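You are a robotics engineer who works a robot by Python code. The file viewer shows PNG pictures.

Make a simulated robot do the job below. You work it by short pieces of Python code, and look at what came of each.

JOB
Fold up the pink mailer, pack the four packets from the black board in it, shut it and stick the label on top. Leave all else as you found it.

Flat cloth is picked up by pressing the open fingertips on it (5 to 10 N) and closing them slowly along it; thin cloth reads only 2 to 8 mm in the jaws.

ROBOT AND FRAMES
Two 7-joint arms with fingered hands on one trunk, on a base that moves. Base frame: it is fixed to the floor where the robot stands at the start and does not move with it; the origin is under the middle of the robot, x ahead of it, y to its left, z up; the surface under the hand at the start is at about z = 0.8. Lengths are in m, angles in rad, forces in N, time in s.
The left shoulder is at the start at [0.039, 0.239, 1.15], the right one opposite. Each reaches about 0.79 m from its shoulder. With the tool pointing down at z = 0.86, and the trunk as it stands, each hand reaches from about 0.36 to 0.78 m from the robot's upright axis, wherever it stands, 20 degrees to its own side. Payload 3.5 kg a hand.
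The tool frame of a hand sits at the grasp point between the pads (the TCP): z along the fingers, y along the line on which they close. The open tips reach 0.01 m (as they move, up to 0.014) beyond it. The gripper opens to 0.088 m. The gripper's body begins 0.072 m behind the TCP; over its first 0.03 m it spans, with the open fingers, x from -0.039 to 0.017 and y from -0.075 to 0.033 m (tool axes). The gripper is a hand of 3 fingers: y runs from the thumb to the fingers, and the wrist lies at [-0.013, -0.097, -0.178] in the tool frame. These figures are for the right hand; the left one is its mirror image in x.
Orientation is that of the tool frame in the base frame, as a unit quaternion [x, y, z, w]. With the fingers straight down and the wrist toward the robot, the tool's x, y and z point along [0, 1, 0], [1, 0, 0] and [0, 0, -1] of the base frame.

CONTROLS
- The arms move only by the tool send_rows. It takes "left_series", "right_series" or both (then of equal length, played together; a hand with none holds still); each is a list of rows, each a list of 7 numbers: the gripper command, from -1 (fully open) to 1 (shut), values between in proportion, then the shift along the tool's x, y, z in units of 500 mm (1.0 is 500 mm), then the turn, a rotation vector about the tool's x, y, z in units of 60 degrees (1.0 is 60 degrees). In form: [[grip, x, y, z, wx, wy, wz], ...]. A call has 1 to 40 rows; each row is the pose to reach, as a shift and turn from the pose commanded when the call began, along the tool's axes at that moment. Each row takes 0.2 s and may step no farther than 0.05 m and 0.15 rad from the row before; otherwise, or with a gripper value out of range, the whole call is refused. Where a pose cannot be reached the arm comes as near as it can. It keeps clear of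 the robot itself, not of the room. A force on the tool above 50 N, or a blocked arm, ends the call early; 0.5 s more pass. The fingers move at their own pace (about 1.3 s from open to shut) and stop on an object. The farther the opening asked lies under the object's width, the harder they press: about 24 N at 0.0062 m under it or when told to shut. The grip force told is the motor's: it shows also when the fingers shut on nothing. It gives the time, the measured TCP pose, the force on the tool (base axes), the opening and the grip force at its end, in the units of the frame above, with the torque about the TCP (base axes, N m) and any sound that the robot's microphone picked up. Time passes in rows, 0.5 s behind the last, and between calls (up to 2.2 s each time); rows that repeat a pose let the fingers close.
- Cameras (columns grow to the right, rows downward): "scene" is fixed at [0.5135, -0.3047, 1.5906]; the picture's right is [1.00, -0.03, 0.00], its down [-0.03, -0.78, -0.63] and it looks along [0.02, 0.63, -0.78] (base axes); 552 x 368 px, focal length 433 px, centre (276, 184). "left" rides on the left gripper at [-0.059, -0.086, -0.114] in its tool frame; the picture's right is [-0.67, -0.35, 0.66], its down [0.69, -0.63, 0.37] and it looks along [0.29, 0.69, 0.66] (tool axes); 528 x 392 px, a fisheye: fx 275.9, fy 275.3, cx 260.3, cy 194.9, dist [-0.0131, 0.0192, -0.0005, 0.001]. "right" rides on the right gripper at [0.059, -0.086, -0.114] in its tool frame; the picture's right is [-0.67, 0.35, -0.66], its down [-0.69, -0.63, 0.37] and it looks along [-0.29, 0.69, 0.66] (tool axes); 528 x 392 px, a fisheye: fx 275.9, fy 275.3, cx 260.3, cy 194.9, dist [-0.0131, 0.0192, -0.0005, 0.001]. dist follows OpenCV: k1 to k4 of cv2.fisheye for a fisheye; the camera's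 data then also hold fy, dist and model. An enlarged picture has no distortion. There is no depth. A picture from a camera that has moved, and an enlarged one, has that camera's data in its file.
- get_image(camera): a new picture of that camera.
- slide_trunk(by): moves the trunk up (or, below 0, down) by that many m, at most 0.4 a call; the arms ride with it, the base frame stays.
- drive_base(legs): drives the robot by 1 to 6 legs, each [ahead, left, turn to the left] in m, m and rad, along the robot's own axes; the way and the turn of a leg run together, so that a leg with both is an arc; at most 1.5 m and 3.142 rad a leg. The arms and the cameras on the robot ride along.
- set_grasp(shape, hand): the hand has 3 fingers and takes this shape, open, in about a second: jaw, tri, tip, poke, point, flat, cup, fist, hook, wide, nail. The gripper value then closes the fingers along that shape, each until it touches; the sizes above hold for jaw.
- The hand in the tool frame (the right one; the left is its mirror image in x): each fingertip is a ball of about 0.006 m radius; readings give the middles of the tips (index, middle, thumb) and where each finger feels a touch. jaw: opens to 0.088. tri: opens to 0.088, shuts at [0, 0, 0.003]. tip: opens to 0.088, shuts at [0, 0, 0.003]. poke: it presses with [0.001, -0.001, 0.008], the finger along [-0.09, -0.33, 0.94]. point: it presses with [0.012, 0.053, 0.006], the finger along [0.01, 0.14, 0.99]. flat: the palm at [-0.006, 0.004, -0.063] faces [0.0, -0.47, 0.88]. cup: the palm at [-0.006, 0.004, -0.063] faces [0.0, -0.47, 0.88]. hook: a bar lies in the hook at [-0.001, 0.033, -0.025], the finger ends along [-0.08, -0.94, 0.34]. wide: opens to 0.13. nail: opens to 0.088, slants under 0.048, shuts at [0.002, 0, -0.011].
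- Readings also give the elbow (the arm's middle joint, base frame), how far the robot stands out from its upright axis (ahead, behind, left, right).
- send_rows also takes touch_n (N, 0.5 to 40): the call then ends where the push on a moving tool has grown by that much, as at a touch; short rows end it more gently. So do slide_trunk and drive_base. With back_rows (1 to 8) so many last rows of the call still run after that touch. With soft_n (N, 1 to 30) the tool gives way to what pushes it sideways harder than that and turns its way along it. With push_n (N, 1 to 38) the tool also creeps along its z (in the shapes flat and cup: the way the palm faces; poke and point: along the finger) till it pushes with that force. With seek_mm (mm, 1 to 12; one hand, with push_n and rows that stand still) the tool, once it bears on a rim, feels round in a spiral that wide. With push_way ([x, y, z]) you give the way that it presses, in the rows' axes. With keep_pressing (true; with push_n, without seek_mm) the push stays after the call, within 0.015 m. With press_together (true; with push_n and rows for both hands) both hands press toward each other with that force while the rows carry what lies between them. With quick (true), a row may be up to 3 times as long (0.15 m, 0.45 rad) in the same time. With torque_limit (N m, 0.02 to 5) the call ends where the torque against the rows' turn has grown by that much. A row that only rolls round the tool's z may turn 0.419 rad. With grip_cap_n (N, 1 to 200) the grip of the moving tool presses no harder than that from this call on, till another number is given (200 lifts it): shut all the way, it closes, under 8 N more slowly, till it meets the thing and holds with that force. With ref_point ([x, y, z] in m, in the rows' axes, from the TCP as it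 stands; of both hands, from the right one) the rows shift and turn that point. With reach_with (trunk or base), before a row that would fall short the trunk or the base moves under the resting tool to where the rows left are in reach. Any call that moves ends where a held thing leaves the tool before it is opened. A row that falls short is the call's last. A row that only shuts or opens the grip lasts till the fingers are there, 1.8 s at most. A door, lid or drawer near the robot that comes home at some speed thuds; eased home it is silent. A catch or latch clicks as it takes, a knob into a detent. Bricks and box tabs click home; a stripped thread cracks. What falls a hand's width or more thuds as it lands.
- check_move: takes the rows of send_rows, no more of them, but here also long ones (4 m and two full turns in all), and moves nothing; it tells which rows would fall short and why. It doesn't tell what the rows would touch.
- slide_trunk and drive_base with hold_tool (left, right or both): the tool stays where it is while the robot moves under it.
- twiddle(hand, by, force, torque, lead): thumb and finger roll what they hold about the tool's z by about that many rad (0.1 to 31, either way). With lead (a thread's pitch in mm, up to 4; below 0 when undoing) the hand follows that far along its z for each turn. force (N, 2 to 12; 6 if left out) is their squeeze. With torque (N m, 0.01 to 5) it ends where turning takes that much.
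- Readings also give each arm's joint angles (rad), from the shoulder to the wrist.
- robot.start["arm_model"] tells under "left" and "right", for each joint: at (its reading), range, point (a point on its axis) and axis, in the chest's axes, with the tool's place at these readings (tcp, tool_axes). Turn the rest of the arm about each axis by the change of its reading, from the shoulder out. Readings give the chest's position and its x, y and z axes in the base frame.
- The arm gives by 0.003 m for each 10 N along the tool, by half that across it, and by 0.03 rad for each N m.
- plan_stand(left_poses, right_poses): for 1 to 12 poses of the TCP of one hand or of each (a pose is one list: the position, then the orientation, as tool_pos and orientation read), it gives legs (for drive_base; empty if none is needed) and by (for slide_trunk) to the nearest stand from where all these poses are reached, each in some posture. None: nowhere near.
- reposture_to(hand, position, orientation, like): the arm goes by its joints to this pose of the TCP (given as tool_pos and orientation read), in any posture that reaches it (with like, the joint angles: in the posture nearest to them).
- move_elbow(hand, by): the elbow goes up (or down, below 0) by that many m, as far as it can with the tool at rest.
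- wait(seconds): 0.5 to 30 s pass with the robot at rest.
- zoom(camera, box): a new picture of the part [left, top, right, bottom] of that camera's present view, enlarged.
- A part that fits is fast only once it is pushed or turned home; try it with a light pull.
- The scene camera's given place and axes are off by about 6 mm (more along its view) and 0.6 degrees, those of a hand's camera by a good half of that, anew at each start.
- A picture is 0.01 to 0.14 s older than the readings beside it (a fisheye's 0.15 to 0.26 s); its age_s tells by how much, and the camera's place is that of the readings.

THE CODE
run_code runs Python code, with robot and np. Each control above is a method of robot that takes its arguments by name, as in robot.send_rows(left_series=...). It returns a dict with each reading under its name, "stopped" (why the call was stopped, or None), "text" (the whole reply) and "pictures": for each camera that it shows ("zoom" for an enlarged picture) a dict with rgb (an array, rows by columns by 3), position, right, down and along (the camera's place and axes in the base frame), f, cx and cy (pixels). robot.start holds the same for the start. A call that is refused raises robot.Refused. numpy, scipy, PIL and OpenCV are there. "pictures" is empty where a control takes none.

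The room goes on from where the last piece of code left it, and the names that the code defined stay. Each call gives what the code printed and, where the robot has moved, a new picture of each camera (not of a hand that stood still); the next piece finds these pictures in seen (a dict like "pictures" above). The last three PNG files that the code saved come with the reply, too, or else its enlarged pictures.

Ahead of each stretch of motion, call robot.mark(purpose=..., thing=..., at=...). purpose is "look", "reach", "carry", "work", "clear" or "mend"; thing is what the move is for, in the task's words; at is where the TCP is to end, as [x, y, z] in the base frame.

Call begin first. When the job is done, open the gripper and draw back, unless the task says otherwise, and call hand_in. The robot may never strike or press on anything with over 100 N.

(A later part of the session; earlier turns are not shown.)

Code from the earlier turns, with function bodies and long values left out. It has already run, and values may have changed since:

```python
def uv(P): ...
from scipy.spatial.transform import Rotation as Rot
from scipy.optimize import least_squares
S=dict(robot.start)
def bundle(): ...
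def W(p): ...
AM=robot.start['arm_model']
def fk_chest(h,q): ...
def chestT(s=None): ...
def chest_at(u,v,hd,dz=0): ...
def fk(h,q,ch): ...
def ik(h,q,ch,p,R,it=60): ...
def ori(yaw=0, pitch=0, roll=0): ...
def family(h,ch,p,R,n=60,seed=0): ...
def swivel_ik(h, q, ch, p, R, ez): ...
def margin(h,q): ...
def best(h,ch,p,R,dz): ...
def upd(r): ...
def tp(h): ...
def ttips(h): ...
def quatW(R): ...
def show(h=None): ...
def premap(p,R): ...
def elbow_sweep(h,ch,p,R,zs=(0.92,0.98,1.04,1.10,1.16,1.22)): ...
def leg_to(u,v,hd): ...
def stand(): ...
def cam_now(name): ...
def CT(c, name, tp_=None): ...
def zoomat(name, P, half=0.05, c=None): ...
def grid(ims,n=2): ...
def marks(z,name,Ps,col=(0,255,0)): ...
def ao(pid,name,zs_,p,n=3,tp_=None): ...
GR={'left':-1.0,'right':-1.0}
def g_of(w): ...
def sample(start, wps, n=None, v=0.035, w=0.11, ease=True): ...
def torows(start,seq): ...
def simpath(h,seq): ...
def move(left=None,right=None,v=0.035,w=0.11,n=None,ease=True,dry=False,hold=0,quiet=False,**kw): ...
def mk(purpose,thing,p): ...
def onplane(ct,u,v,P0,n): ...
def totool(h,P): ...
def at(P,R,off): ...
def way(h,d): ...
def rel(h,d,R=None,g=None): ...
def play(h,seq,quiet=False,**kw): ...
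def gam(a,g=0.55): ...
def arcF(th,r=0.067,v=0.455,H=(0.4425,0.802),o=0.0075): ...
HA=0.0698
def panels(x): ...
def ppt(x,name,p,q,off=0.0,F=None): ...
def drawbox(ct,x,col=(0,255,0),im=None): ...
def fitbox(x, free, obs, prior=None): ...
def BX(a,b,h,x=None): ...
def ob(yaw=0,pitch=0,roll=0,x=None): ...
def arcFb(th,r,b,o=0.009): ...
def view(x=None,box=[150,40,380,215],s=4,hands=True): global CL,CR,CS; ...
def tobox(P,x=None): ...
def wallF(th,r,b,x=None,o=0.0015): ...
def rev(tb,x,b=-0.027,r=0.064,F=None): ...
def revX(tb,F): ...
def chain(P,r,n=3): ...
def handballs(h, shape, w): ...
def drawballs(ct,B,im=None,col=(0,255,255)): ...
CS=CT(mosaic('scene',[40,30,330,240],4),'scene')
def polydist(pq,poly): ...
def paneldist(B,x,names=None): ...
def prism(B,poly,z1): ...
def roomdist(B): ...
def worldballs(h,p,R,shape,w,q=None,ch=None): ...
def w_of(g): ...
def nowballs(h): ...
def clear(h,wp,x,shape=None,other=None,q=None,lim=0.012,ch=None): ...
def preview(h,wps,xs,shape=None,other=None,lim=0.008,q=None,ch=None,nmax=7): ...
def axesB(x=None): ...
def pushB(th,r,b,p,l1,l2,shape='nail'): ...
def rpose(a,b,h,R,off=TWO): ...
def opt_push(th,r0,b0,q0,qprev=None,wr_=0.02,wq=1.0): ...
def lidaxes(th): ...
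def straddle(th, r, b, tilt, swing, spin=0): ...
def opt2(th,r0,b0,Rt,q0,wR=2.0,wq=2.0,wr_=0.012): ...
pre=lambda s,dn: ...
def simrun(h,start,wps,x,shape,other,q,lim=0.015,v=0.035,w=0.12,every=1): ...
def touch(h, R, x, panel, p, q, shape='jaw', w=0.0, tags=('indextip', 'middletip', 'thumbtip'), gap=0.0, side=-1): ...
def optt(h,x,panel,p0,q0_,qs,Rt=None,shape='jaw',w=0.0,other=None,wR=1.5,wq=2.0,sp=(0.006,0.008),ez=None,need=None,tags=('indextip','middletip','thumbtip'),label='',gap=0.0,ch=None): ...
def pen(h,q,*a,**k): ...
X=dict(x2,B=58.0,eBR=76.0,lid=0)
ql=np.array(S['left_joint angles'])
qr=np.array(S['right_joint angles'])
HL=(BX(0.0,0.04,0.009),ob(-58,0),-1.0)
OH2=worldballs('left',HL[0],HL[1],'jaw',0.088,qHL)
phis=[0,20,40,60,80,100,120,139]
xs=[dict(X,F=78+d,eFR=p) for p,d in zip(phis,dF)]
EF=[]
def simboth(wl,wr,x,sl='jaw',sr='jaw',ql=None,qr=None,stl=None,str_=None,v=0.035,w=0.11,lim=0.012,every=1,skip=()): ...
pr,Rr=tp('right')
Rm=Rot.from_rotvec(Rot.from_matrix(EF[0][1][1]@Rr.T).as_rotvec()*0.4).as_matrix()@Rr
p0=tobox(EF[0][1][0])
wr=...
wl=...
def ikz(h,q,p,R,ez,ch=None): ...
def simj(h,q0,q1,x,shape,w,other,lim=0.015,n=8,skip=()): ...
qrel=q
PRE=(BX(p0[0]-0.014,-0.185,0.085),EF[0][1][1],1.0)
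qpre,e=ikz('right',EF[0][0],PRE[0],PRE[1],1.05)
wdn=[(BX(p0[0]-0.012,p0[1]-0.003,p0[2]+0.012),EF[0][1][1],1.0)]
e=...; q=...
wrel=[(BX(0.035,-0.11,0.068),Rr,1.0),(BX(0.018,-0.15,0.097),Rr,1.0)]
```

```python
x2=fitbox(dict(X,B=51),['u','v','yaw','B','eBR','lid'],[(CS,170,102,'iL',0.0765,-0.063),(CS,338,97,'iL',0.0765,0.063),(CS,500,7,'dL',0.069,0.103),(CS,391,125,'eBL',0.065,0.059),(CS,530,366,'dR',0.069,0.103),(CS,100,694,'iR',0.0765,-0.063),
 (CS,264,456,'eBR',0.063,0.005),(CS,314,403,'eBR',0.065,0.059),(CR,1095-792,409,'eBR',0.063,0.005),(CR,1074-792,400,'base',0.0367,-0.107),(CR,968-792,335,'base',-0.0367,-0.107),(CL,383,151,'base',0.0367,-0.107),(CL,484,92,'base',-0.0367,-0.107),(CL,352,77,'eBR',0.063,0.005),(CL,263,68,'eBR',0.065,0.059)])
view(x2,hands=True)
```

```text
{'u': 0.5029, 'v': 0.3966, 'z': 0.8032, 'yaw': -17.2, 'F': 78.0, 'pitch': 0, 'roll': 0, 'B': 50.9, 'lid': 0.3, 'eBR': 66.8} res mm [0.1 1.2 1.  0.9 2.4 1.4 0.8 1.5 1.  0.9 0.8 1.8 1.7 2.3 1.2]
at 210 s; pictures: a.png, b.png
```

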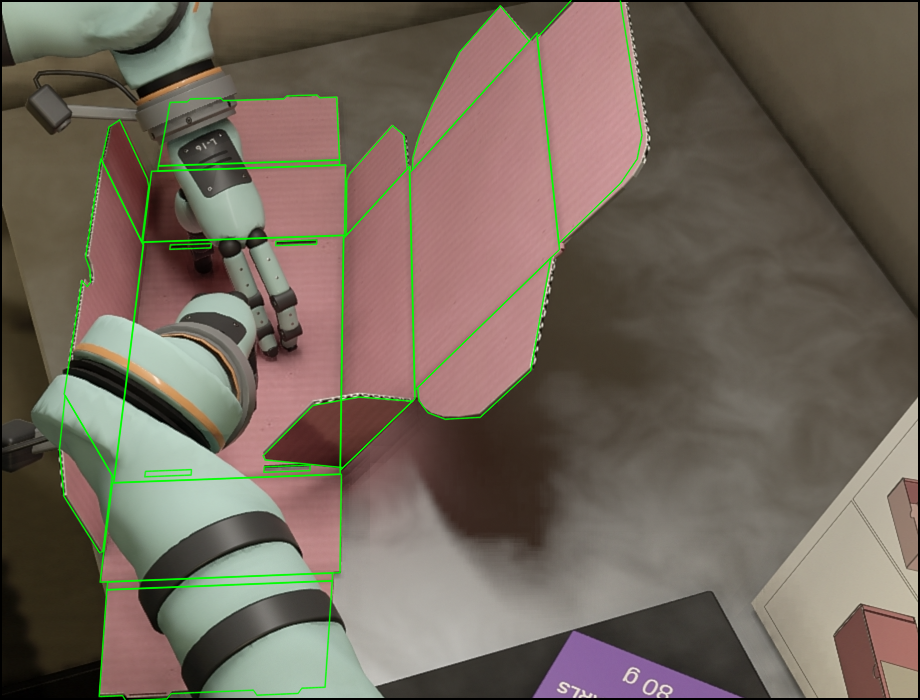

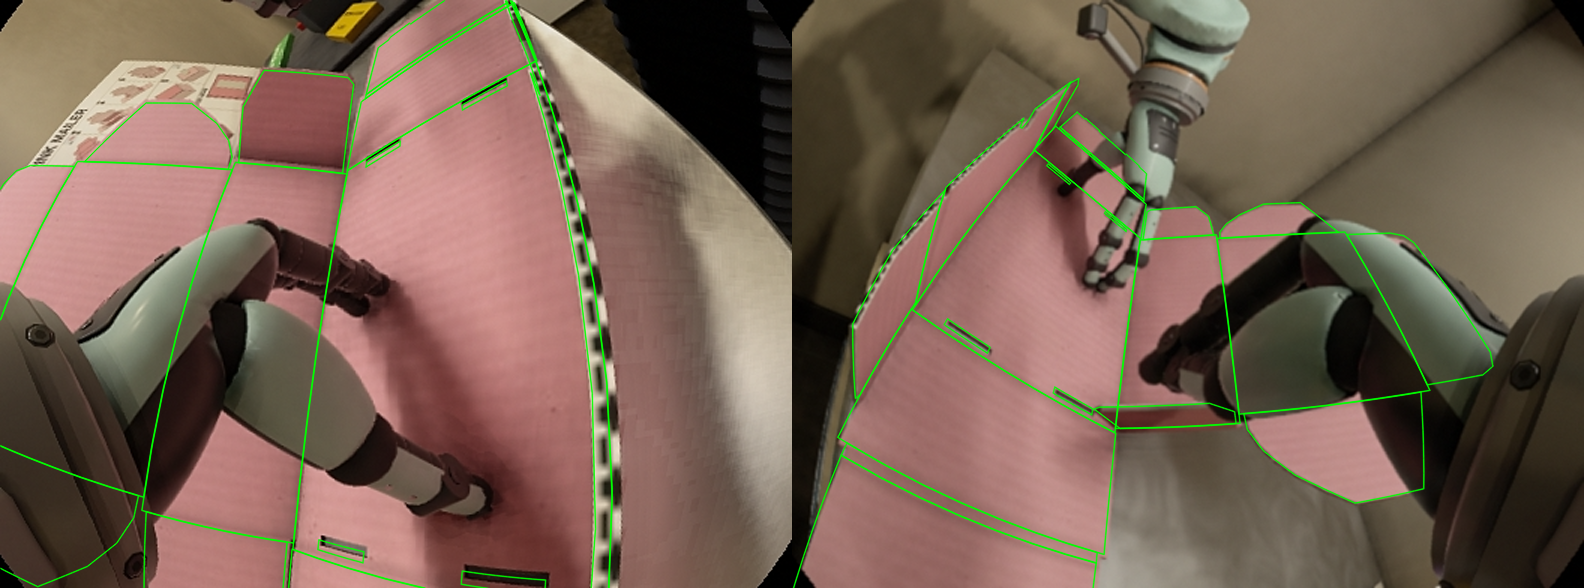

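```python
X=dict(x2)
PRE=(BX(p0[0]-0.014,-0.185,0.092),EF[0][1][1],1.0)
qpre,e=ikz('right',EF[0][0],PRE[0],PRE[1],1.05)
mk('reach','front right ear of the pink mailer',EF[0][1][0])
r=upd(robot.reposture_to(hand='right',position=W(PRE[0]).tolist(),orientation=quatW(PRE[1]),like=qpre.tolist())); show('right')
p,R=tp('right')
if np.linalg.norm(p-PRE[0])<0.006 and uv(S['right_elbow'])[2]>1.02:
    move(right=wdn,v=0.025)
    mk('work','front right ear of the pink mailer',EF[-1][1][0])
    move(right=[e[1] for e in EF[:5]],v=0.012,w=0.09)
show('left'); view(dict(X,eFR=80))
```

```text
right p [0.3446 0.2532 0.8953] y [0.171 0.916 0.363] z [ 0.515  0.231 -0.825] F [-0.5 -0.   0.4] w 0.0002 gf 24.2 elb [ 0.484 -0.038  1.065] q [ 1.38  0.49 -1.74  2.44  0.54 -1.97  1.87]
t 212.0 stopped None chest z 1.1486
2 rows
right p [0.349  0.2666 0.8477] y [0.167 0.918 0.36 ] z [ 0.526  0.225 -0.82 ] F [ 0.6  0.3 -0.6] w 0.0002 gf 23.8 elb [ 0.474 -0.028  1.051] q [ 1.36  0.43 -1.85  2.28  0.4  -1.86  1.9 ]
t 213.1 stopped None chest z 1.1486
   ['left_still pressing with: 17', 'left_touch: [-, [0.0074, 0.0535, 0.01], [-0.0028, -0.0513, 0.007]]', "right joints allow a turn about the tool's z of: [1.571, -1.396]"]
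11 rows
right p [0.4304 0.273  0.8504] y [0.597 0.568 0.566] z [ 0.351  0.45  -0.821] F [-11.9  -8.3   2.4] w 0.0002 gf 23.9 elb [ 0.473 -0.094  1.033] q [ 1.21  0.62 -1.71  2.14  0.11 -1.61  2.33]
t 216.0 stopped None chest z 1.1475
   ['left_still pressing with: 17', 'left_touch: [-, [0.0093, 0.056, 0.0097], [-0.0012, -0.0468, 0.0079]]', 'right_touch: [-, [-0.0087, 0.0165, -0.0012], -]', "right joints allow a turn about the tool's z of: [1.571, -3.84]"]
left p [0.5162 0.4341 0.813 ] y [ 0.272 -0.962  0.035] z [ 0.027 -0.028 -0.999] F [ 8.   4.  18.8] w 0.0796 gf 0.0 elb [0.211 0.555 1.012] q [ 0.99  0.68 -0.75  1.17  2.11 -1.5  -0.81]
t 216.0 stopped None chest z 1.1475
at 217 s; pictures: scene, right, left, a.png, b.png
```

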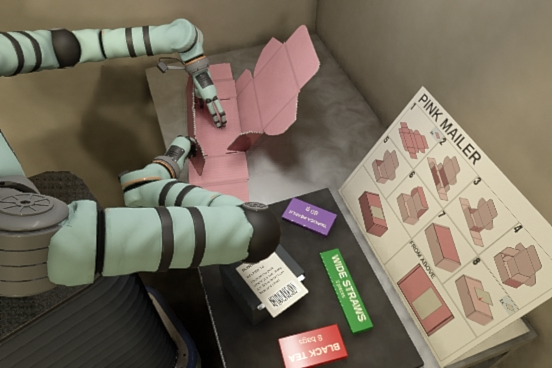

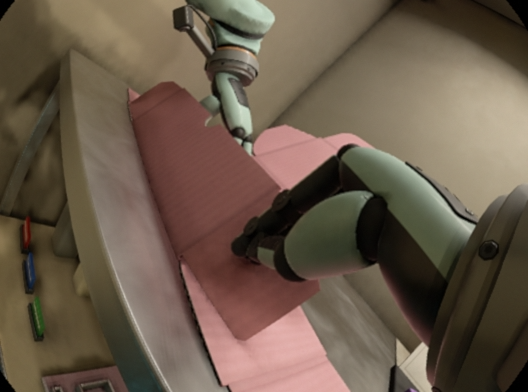

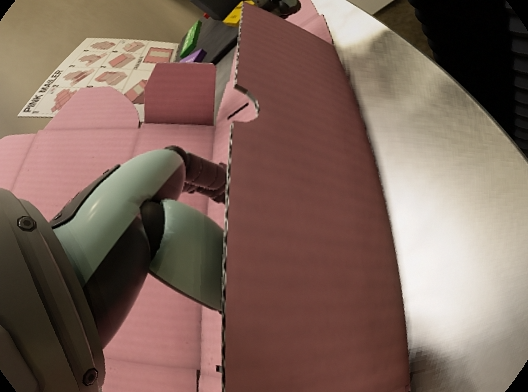

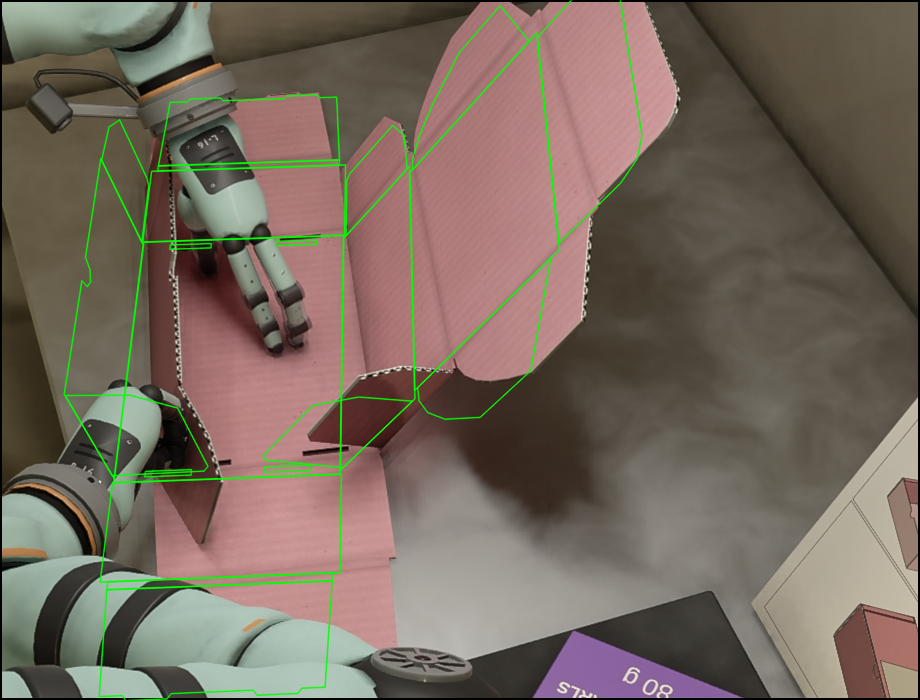

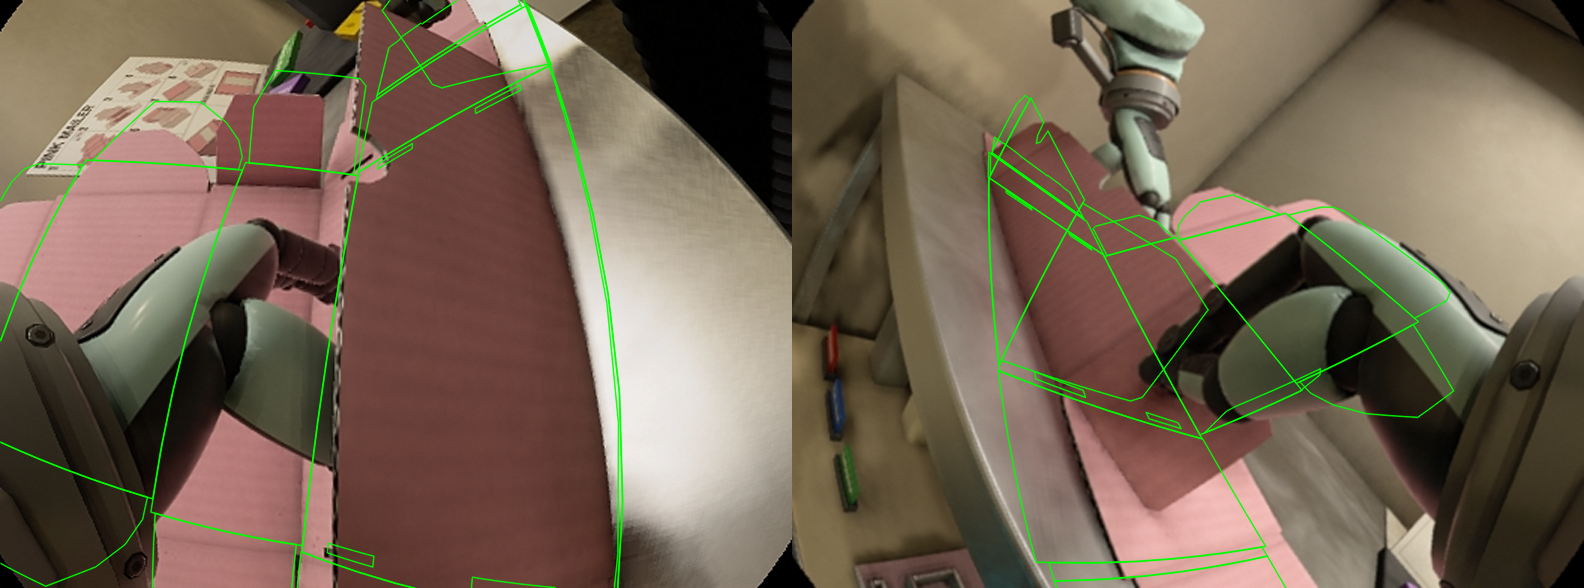

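```python
x2=fitbox(dict(X,F=115,eFR=15,yaw=-10),['u','v','yaw','B','F','eFR'],[(CS,318,94,'iL',0.0765,0.063),(CS,386,117,'eBL',0.065,0.059),(CS,583,318,'dR',0.069,0.103),(CS,396,558,'oR',0.0787,0.0705),(CS,325,451,'base',0.0367,-0.107),(CS,300,238,'base',0.0367,0.107),
 (CS,309,438,'eBR',0.063,0.005),(CS,203,542,'eFR',0.063,0.005),(CS,220,480,'eFR',0.065,0.059),(CS,181,386,'F',0.0763,-0.11),(CR,1160-792,508,'eFR',0.063,0.005,-0.003),(CR,1268-792,441,'eFR',0.065,0.059,-0.003),(CL,388,160,'F',0.0653,0,-0.003)])
view(x2,hands=False); print(tobox(tp('right')[0],x2),tobox(tp('left')[0],x2))
```

```text
{'u': 0.5184, 'v': 0.3952, 'z': 0.8032, 'yaw': -11.1, 'F': 107.4, 'pitch': 0, 'roll': 0, 'B': 51.9, 'lid': 0.3, 'eBR': 66.8, 'eFR': 24.3} res mm [2.5 3.  9.4 2.8 4.8 1.5 6.1 4.7 6.7 4.6 8.1 4.9 5.4]
[-0.0629 -0.1368  0.0472] [-0.0096  0.0377  0.0098]
at 217 s; pictures: a.png
```

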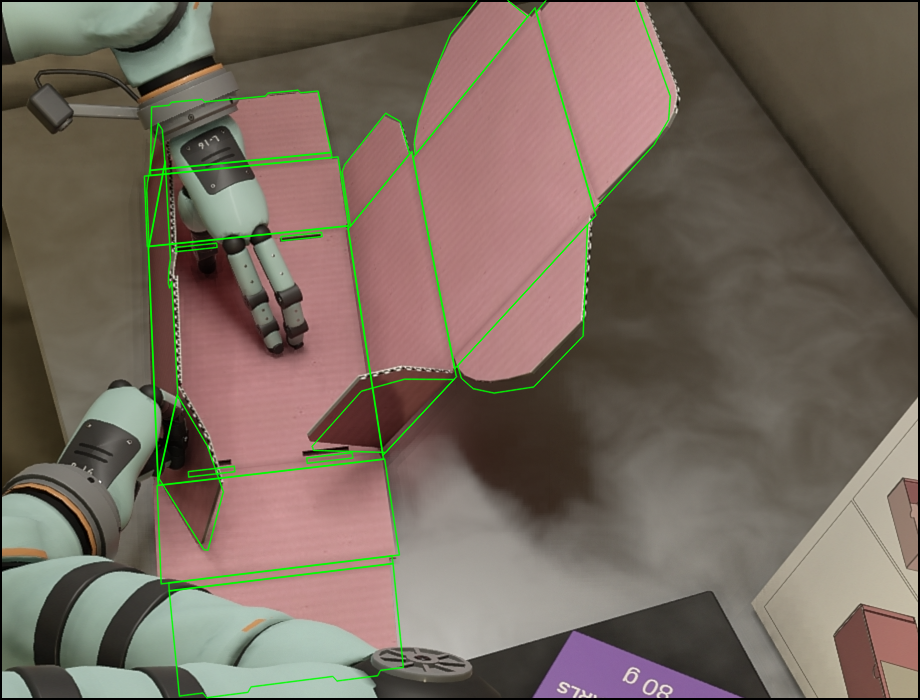

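```python
XT=dict(X,u=0.503,v=0.408,yaw=-19.0,F=84.0)
Rs=EF[0][1][1]
pb=BX(-0.118,-0.168,0.04,XT); print(pb)
wb=[rel('right',[-0.03,-0.008,0.002]),(pb,Rs,1.0)]
simrun('right',tp('right')+(1.0,),wb,dict(x2,F=78),'jaw',nowballs('left'),np.array(S['right_joint angles']),every=2,v=0.022)
mk('mend','front right ear of the pink mailer',pb)
move(right=wb,v=0.022)
show('left'); view(dict(x2,F=78,eFR=12))
```

```text
[0.3367 0.2876 0.8432]
0.0002 [ 1.2  0.6 -1.7  2.2  0.1 -1.6  2.3] [ 0.47 -0.1   1.03] [(-7, 'index', 'eFR'), (-6, 'indextip', 'eFR'), (-2, 'middletip', 'eFR'), (0, 'middle', 'eFR')]
0.0 [ 1.2  0.5 -1.7  2.2  0.2 -1.7  2.2] [ 0.46 -0.08  1.02] [(11, 'middle', 'eFR')]
0.0 [ 1.3  0.5 -1.8  2.2  0.3 -1.8  2.1] [ 0.47 -0.05  1.03] []
0.0 [ 1.3  0.4 -1.8  2.2  0.4 -1.8  1.9] [ 0.46 -0.02  1.04] []
9 rows
right p [0.3408 0.2917 0.8416] y [0.166 0.917 0.364] z [ 0.518  0.233 -0.823] F [-0.2  0.3 -0.1] w 0.0002 gf 23.8 elb [ 0.464 -0.006  1.044] q [ 1.36  0.35 -1.82  2.2   0.42 -1.84  1.89]
t 218.9 stopped None chest z 1.1487
   ['left_still pressing with: 17', 'left_touch: [-, [0.0068, 0.0518, 0.0089], [0.0004, -0.0533, 0.006]]', "right joints allow a turn about the tool's z of: [1.396, -1.396]"]
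left p [0.5139 0.4319 0.8107] y [ 0.256 -0.966  0.029] z [ 0.019 -0.025 -1.   ] F [ 0.2  0.3 18.2] w 0.081 gf 0.1 elb [0.212 0.556 1.01 ] q [ 0.99  0.68 -0.76  1.17  2.11 -1.52 -0.81]
t 218.9 stopped None chest z 1.1487
at 219 s; pictures: scene, right, a.png, b.png
```

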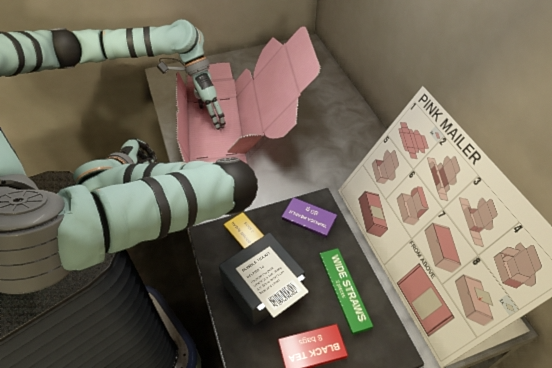

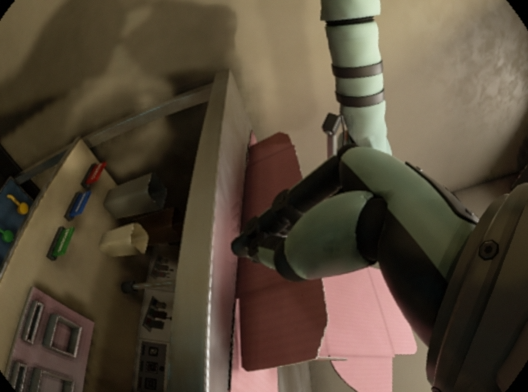

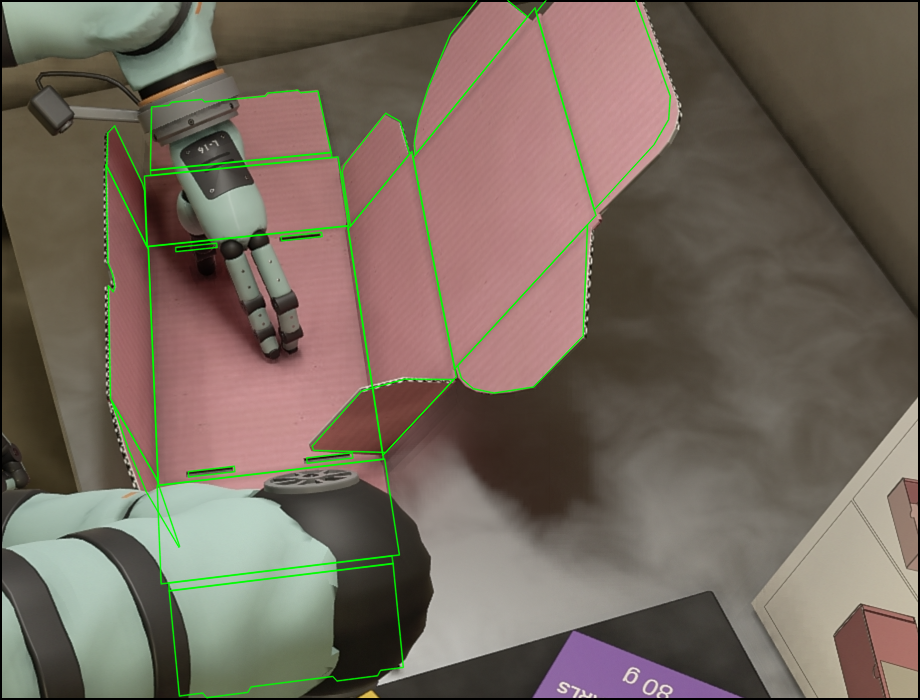

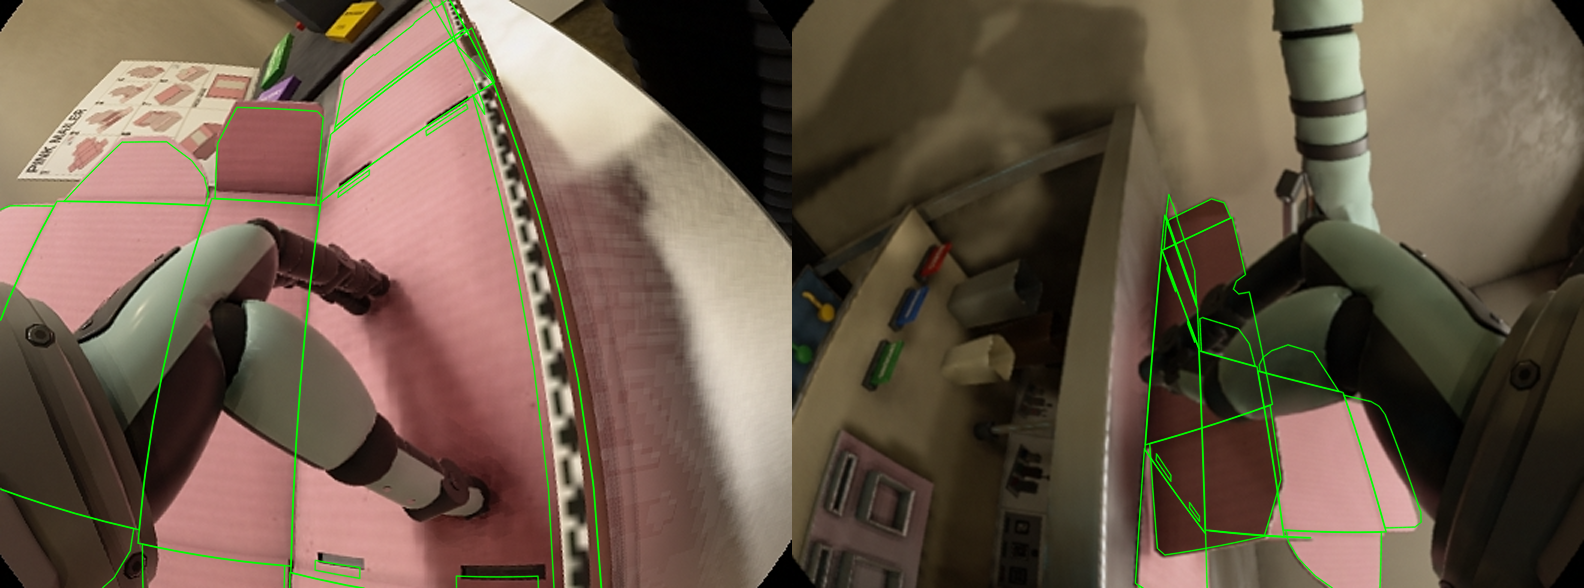

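```python
X=dict(x2,F=78.0,eFR=5.0,B=51.0)
def pinchF(x,b,r,pitch=None,g=1.0):
    pitch=(90-x['F']) if pitch is None else pitch
    R=ob(0,pitch,0,x); return (at(ppt(x,'F',r,b,-0.0015),R,[0,-0.0005,0.003]),R,g)
PF=pinchF(X,0.032,0.045,8,g_of(0.036))
up=PF[1]@np.array([0,0,-1.0])
wl=[(tp('left')[0]+[0,0,0.03],tp('left')[1],-0.8),(BX(-0.03,0.035,0.085),ob(-25,3),-0.2),(PF[0]+up*0.05,PF[1],PF[2]),PF]
q=simrun('left',tp('left')+(GR['left'],),wl,X,'jaw',nowballs('right'),np.array(S['left_joint angles']),lim=0.012)
XT=dict(X,u=0.503,v=0.408,yaw=-19.0,F=78.0)
PT=pinchF(XT,0.032,0.045,8)
q=simrun('left',PF,[PT],XT,'jaw',nowballs('right'),q,lim=0.02)
print([np.round(ppt(XT,k,p_,q_),3) for k,p_,q_ in [('iR',0.0765,-0.063),('iL',0.0765,-0.063),('base',-HA,-0.113)]])
print(clear('right',tp('right')+(1.0,),XT,'jaw',None,None,0.03)[2])
```

```text
0.0 [ 1.   0.7 -0.8  1.2  2.1 -1.5 -0.8] [0.21 0.56 1.02] []
0.0 [ 1.   0.7 -0.7  1.3  2.1 -1.5 -0.7] [0.2  0.57 1.02] []
0.0 [ 1.   0.8 -0.7  1.4  2.  -1.4 -0.6] [0.19 0.58 1.03] []
0.0 [ 1.   0.8 -0.7  1.5  2.  -1.3 -0.4] [0.18 0.59 1.03] []
0.0 [ 0.9  0.9 -0.7  1.6  1.9 -1.2 -0.3] [0.17 0.6  1.03] []
0.0 [ 0.9  0.9 -0.8  1.6  1.8 -1.2 -0.1] [0.16 0.6  1.04] []
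0.0 [ 0.9  1.  -0.8  1.7  1.7 -1.1  0.1] [0.15 0.61 1.04] []
0.0 [ 0.9  1.  -0.8  1.8  1.6 -1.1  0.3] [0.13 0.62 1.05] [(11, 'thumbtip', 'F')]
0.0 [ 0.8  1.1 -0.7  1.9  1.4 -1.1  0.5] [0.11 0.63 1.05] [(5, 'thumbtip', 'F')]
0.0 [ 0.8  1.1 -0.7  2.   1.3 -1.1  0.7] [0.1  0.63 1.05] [(11, 'thumbtip', 'F')]
0.0 [ 0.7  1.1 -0.7  2.1  1.1 -1.1  0.9] [0.08 0.63 1.05] []
0.0 [ 0.7  1.1 -0.7  2.1  1.1 -1.1  0.8] [0.08 0.62 1.03] []
0.0 [ 0.6  1.1 -0.7  2.1  1.  -1.   0.8] [0.08 0.62 1.02] []
0.0 [ 0.6  1.1 -0.7  2.   1.1 -0.9  0.7] [0.07 0.63 1.03] [(0, 'thumbtip', 'F'), (2, 'thumb', 'F'), (15, 'indextip', 'F'), (15, 'middletip', 'F')]
0.0 [ 0.6  1.2 -0.7  2.   1.2 -0.8  0.5] [0.07 0.63 1.04] [(-1, 'indextip', 'F'), (-1, 'middletip', 'F'), (-1, 'thumbtip', 'F'), (2, 'thumb', 'F')]
[array([0.354, 0.169, 0.803]), array([0.533, 0.688, 0.803]), array([0.4  , 0.324, 0.803])]
[(22, 'middle', 'eFR'), (22, 'middletip', 'eFR')]
at 219 s; pictures: none, as the robot has not moved
```

```python
def pinchF(x,b,r,pitch=8,g=1.0,roll=0):
    R=ob(0,pitch,0,x)@Rot.from_euler('y',roll,degrees=True).as_matrix(); return (at(ppt(x,'F',r,b,-0.0015),R,[0,-0.0005,0.003]),R,g)
XT=dict(X,u=0.503,v=0.404,yaw=-19.0,F=78.0)
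for roll in (0,8):
    PF=pinchF(X,0.028,0.045,8,g_of(0.036),roll); up=PF[1]@np.array([0,0,-1.0])
    wl=[(tp('left')[0]+[0,0,0.035],tp('left')[1],-0.8),(BX(-0.03,0.03,0.092),ob(-25,3),-0.2),(PF[0]+up*0.052,PF[1],PF[2]),PF]
    q=simrun('left',tp('left')+(GR['left'],),wl,X,'jaw',nowballs('right'),np.array(S['left_joint angles']),lim=0.012,every=3)
    PT=pinchF(XT,0.028,0.045,8,1.0,roll)
    q=simrun('left',PF,[PT],XT,'jaw',nowballs('right'),q,lim=0.02); print(PT[1][:,2])
OH3=worldballs('left',PT[0],PT[1],'jaw',0.003,q)
xs=[dict(XT,eFR=p) for p in phis]; q=np.array(S['right_joint angles']); EF2=[]
for x,ph,e in zip(xs,phis,EF):
    q,wp=optt('right',x,'eFR',0.053,0.034,q,e[1][1],other=OH3,ez=1.03,wR=4,label=str(ph)); EF2.append((q,wp))
```

```text
0.0 [ 1.   0.7 -0.8  1.2  2.1 -1.5 -0.8] [0.21 0.56 1.02] []
0.0 [ 1.   0.8 -0.7  1.5  2.  -1.3 -0.4] [0.18 0.59 1.03] []
0.0 [ 0.9  1.  -0.8  1.7  1.7 -1.2  0.1] [0.15 0.61 1.05] []
0.0 [ 0.8  1.1 -0.7  2.1  1.3 -1.1  0.7] [0.1  0.63 1.05] []
0.0 [ 0.6  1.1 -0.7  2.1  1.  -1.   0.8] [0.08 0.62 1.02] []
0.0 [ 0.6  1.1 -0.7  2.   1.1 -1.   0.7] [0.07 0.63 1.03] [(0, 'thumbtip', 'F'), (2, 'thumb', 'F'), (14, 'middletip', 'F'), (15, 'indextip', 'F')]
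0.0 [ 0.7  1.2 -0.8  2.   1.2 -0.9  0.5] [0.07 0.63 1.04] [(-1, 'indextip', 'F'), (-1, 'middletip', 'F'), (-1, 'thumbtip', 'F'), (2, 'thumb', 'F')]
[ 0.1316 -0.0453 -0.9903]
0.0 [ 1.   0.7 -0.8  1.2  2.1 -1.5 -0.8] [0.21 0.56 1.02] []
0.0 [ 1.   0.8 -0.7  1.5  2.  -1.3 -0.4] [0.18 0.59 1.03] []
0.0 [ 0.9  1.  -0.8  1.7  1.7 -1.2  0. ] [0.16 0.61 1.05] []
0.0 [ 0.8  1.1 -0.8  2.   1.3 -1.1  0.6] [0.11 0.63 1.05] [(10, 'thumbtip', 'F')]
0.0 [ 0.7  1.1 -0.8  2.2  0.9 -1.2  1. ] [0.09 0.62 1.02] []
0.0 [ 0.7  1.1 -0.8  2.1  0.9 -1.1  0.8] [0.08 0.62 1.03] [(0, 'thumbtip', 'F'), (2, 'thumb', 'F'), (14, 'middletip', 'F'), (15, 'indextip', 'F')]
0.0 [ 0.7  1.1 -0.8  2.1  1.  -1.   0.7] [0.07 0.63 1.04] [(-1, 'indextip', 'F'), (-1, 'middletip', 'F'), (-1, 'thumbtip', 'F'), (2, 'thumb', 'F')]
[ 0.1756  0.0867 -0.9806]
0 cost 0.0 [ 1.3  0.4 -1.8  2.2  0.4 -1.8  1.9] pq [ 0.053  0.034 -0.   ] z [ 0.55  0.19 -0.81] y [0.19 0.92 0.35] elb [ 0.46 -0.03  1.03] []
20 cost 0.3 [ 1.3  0.4 -1.8  2.2  0.3 -1.8  1.9] pq [ 0.053  0.034 -0.   ] z [ 0.57  0.21 -0.79] y [0.22 0.89 0.39] elb [ 0.47 -0.04  1.03] []
40 cost 0.5 [ 1.3  0.5 -1.9  2.1  0.2 -1.9  2.1] pq [ 0.053  0.034 -0.   ] z [ 0.58  0.3  -0.75] y [0.28 0.8  0.54] elb [ 0.47 -0.05  1.03] []
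60 cost 0.3 [ 1.3  0.5 -1.8  2.1  0.1 -1.8  2.3] pq [ 0.053  0.034 -0.   ] z [ 0.5   0.4  -0.77] y [0.45 0.64 0.63] elb [ 0.47 -0.06  1.03] []
80 cost 0.1 [ 1.2  0.5 -1.8  2.1  0.1 -1.7  2.4] pq [ 0.053  0.034 -0.   ] z [ 0.41  0.45 -0.79] y [0.58 0.54 0.61] elb [ 0.47 -0.07  1.03] []
100 cost 0.1 [ 1.2  0.5 -1.7  2.   0.2 -1.6  2.4] pq [ 0.053  0.034 -0.   ] z [ 0.33  0.46 -0.83] y [0.64 0.53 0.55] elb [ 0.47 -0.07  1.03] []
120 cost 0.2 [ 1.2  0.5 -1.6  2.   0.2 -1.4  2.3] pq [ 0.053  0.034 -0.   ] z [ 0.25  0.46 -0.85] y [0.66 0.56 0.5 ] elb [ 0.47 -0.07  1.03] []
139 cost 0.2 [ 1.2  0.5 -1.6  1.9  0.2 -1.3  2.2] pq [0.053 0.034 0.   ] z [ 0.16  0.47 -0.87] y [0.66 0.61 0.45] elb [ 0.47 -0.07  1.03] []
at 219 s; pictures: none, as the robot has not moved
```

```python
PF=pinchF(X,0.028,0.045,8,g_of(0.036),0); up=PF[1]@np.array([0,0,-1.0])
wl=[(tp('left')[0]+[0,0,0.035],tp('left')[1],-0.8),(BX(-0.03,0.03,0.094),ob(-25,3),-0.2),(PF[0]+up*0.054,PF[1],PF[2]),PF]
mk('reach','front wall of the pink mailer',PF[0])
move(left=wl,v=0.033,w=0.12)
play('left',[(PF[0],PF[1],1.0)])
PT=pinchF(XT,0.028,0.045,8,1.0,0)
mk('carry','pink mailer, right flap over the table edge',PT[0])
move(left=[(PT[0]+[0,0,0.001],PT[1],1.0)],v=0.008,w=0.04)
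view(XT)
```

```text
14 rows
left p [0.4429 0.4411 0.843 ] y [ 0.974 -0.192  0.118] z [ 0.12  -0.003 -0.993] F [0.3 0.1 0.4] w 0.036 gf 0.0 elb [0.081 0.618 1.011] q [ 0.63  1.04 -0.72  2.08  0.99 -1.1   0.85]
t 222.3 stopped None chest z 1.149
   ["left joints allow a turn about the tool's z of: [4.712, -1.92]"]
left p [0.4454 0.4382 0.8497] y [ 0.972 -0.19   0.14 ] z [ 0.137 -0.028 -0.99 ] F [-0.   0.2 -0.2] w 0.0214 gf 0.1 elb [0.08  0.621 1.013] q [ 0.62  1.05 -0.71  2.08  1.   -1.07  0.85]
t 223.2 stopped None chest z 1.149
   touch None []
5 rows
left p [0.4359 0.456  0.8511] y [ 0.934 -0.327  0.145] z [ 0.137 -0.048 -0.989] F [0.5 0.2 0.5] w 0.0 gf 24.4 elb [0.066 0.63  1.036] q [ 0.63  1.15 -0.73  2.04  1.16 -0.89  0.56]
t 224.9 stopped None chest z 1.149
   ['left_touch: [[-0.0039, -0.0002, 0.0017], [0.0091, -0.0011, 0.0043], [0.0001, -0.0033, 0.0016]]', "left joints allow a turn about the tool's z of: [4.538, -2.094]"]
at 225 s; pictures: scene, left, a.png, b.png
```

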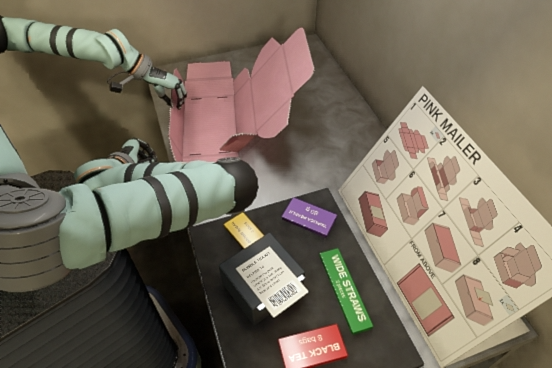

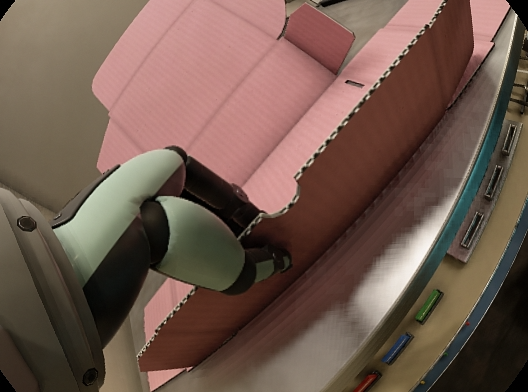

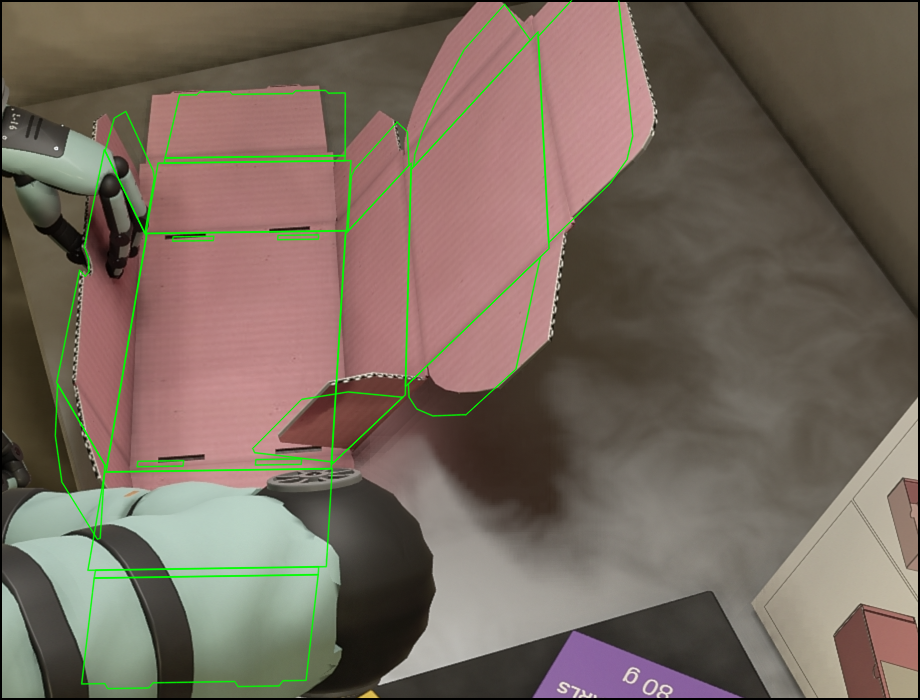

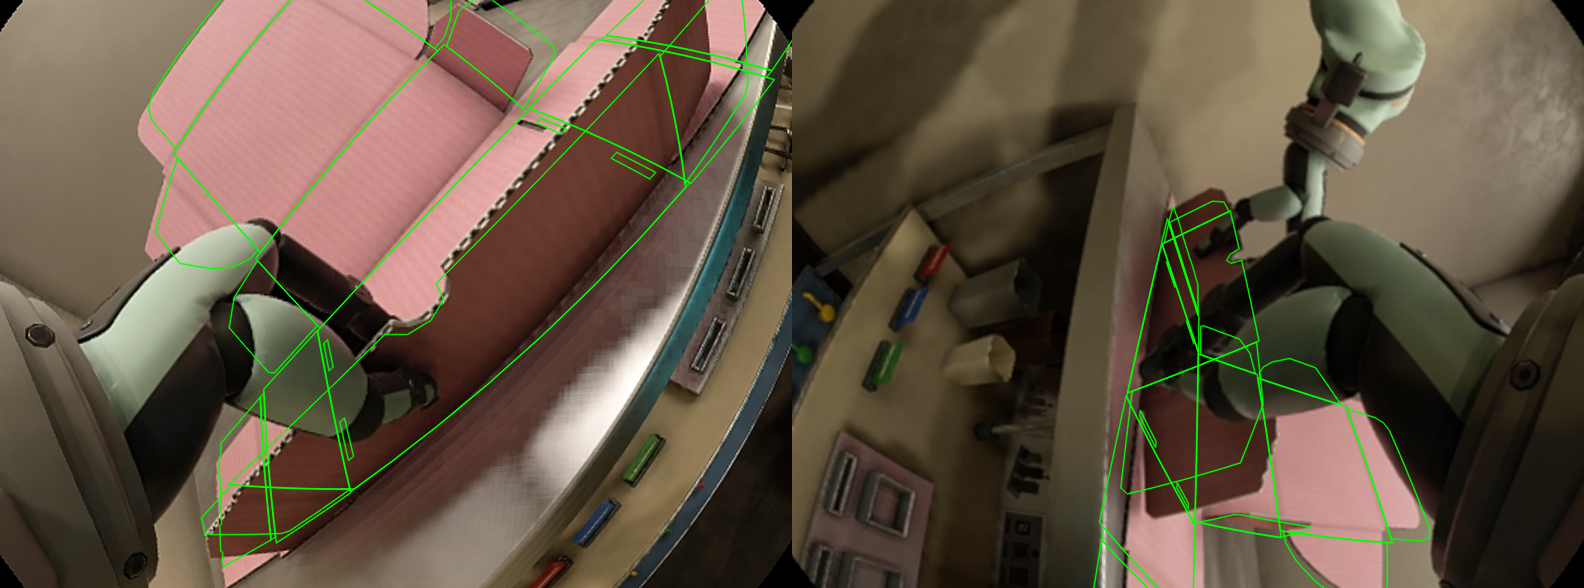

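```python
x2=fitbox(dict(XT,yaw=-13),['u','v','z','yaw','pitch','roll','B','F'],[(CS,318,87,'iL',0.0765,0.063),(CS,152,96,'iL',0.0765,-0.063),(CS,380,112,'eBL',0.065,0.059),(CS,549,339,'dR',0.069,0.103),(CS,298,449,'base',0.0367,-0.107),(CS,181,457,'base',-0.0367,-0.107),(CS,289,229,'base',0.0367,0.107),(CS,185,236,'base',-0.0367,0.107),
 (CS,279,439,'eBR',0.063,0.005),(CS,330,383,'eBR',0.065,0.059),(CS,106,115,'eFL',0.065,0.007),(CL,531,125,'base',0.0367,-0.107),(CL,441,306,'F',0.0653,0,-0.003),(CL,532,53,'eBR',0.063,0.005),(CR,1153-792,517,'eFR',0.063,0.005,-0.003),(CR,1260-792,494,'eFR',0.065,0.059,-0.003)],prior={'z':(0.8032,0.004),'pitch':(0,2),'roll':(0,2)})
view(x2); print(np.round(ppt(x2,'iR',0.0765,-0.063),3), ttips('left'))
```

```text
{'u': 0.5075, 'v': 0.405, 'z': 0.8066, 'yaw': -13.8, 'F': 72.6, 'pitch': 1.8, 'roll': -0.3, 'B': 52.7, 'lid': 0.3, 'eBR': 66.8, 'eFR': 5.0} res mm [ 0.7  1.7  0.5  0.2  1.5  0.4  0.8  1.   1.   1.1 41.4  1.1  1.   1.7  2.1  2.7]
[0.381 0.153 0.81 ] [[0.4378 0.4513 0.8499]
 [0.4407 0.4636 0.8492]
 [0.4294 0.4573 0.8475]]
at 225 s; pictures: a.png, b.png
```

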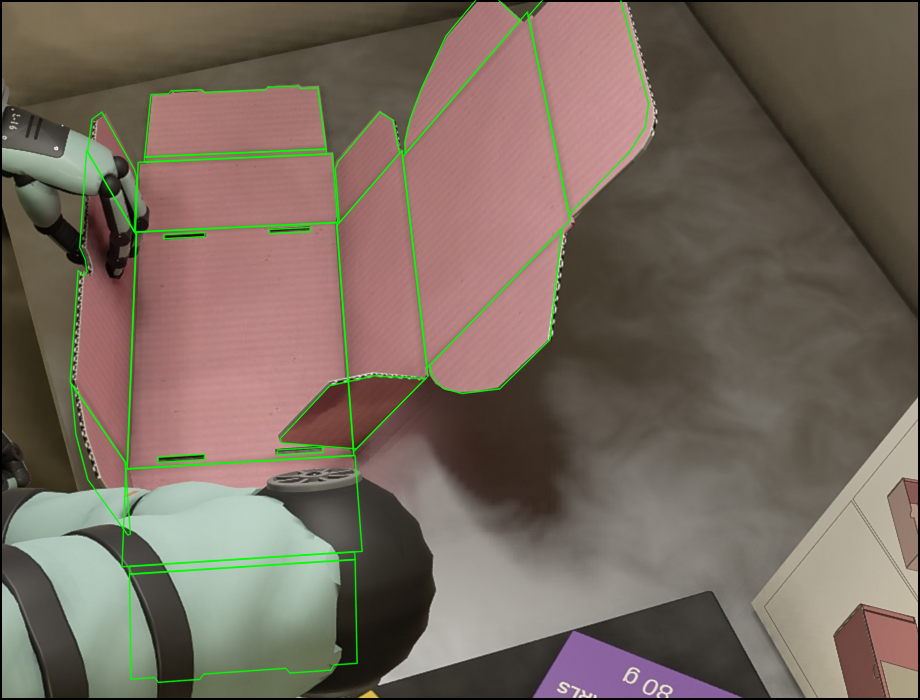

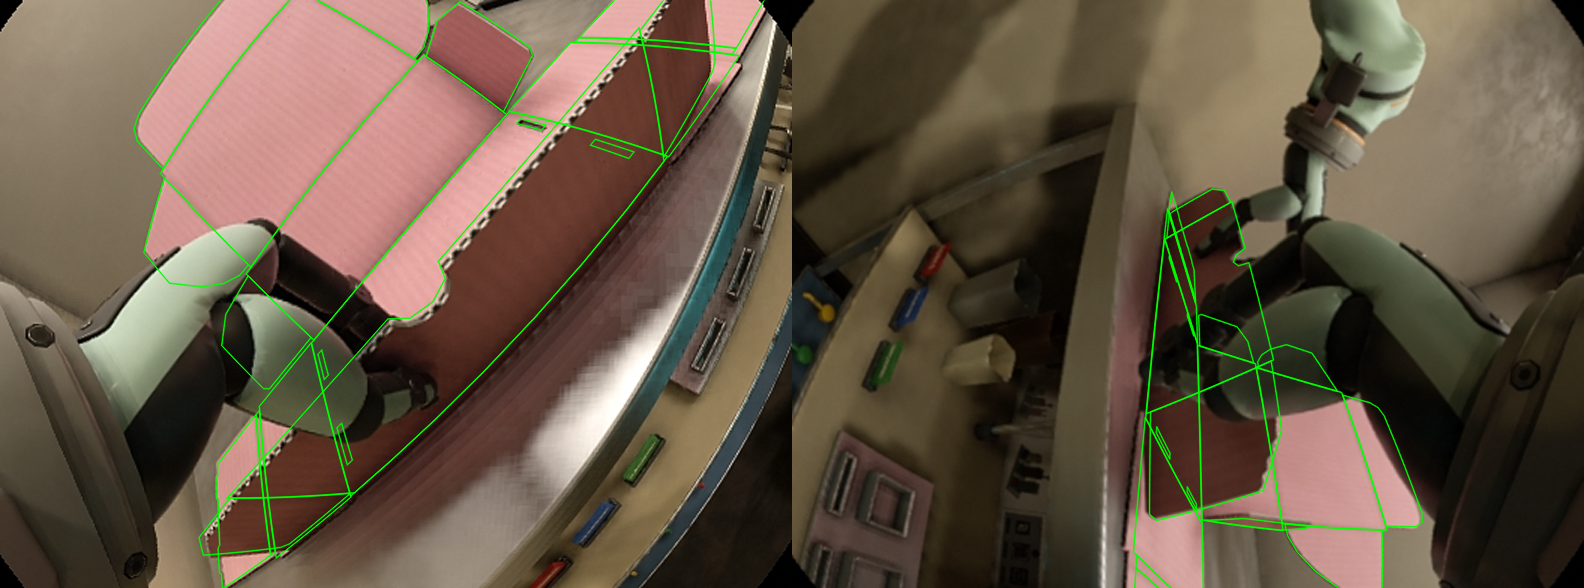

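```python
p,R=tp('left'); Rz=Rot.from_euler('z',-5.3,degrees=True).as_matrix()
move(left=[(p+[0,0,-0.002],Rz@R,1.0),(p+[0.001,0,-0.005],Rz@R,1.0)],v=0.004,w=0.035,quiet=True)
mk('work','front wall of the pink mailer, to hold it down',p+[0.005,0,-0.008])
p,R=tp('left'); A=axesB() if callable(axesB) else None
da=np.array([np.cos(np.radians(-19)),np.sin(np.radians(-19)),0])
play('left',[(p,R,1.0),(p,R,1.0),(p+da*0.002,R,1.0),(p+da*0.004,R,1.0),(p+da*0.004,R,1.0)],push_n=12,keep_pressing=True)
X=dict(XT,u=0.502,v=0.398,F=78,B=52)
view(X)
```

```text
left p [0.4415 0.4549 0.8475] y [ 0.901 -0.409  0.146] z [ 0.132 -0.062 -0.989] F [-2.8  2.5 12.6] w 0.0 gf 23.7 elb [0.076 0.633 1.045] q [ 0.68  1.15 -0.77  1.98  1.29 -0.83  0.36]
t 227.4 stopped None chest z 1.149
   touch [[-0.0045, 0.0008, 0.0019], [0.0092, -0.0015, 0.003], [-0.0007, -0.0031, 0.0018]] ['left_still pressing with: 12']
at 227 s; pictures: scene, left, a.png, b.png
```

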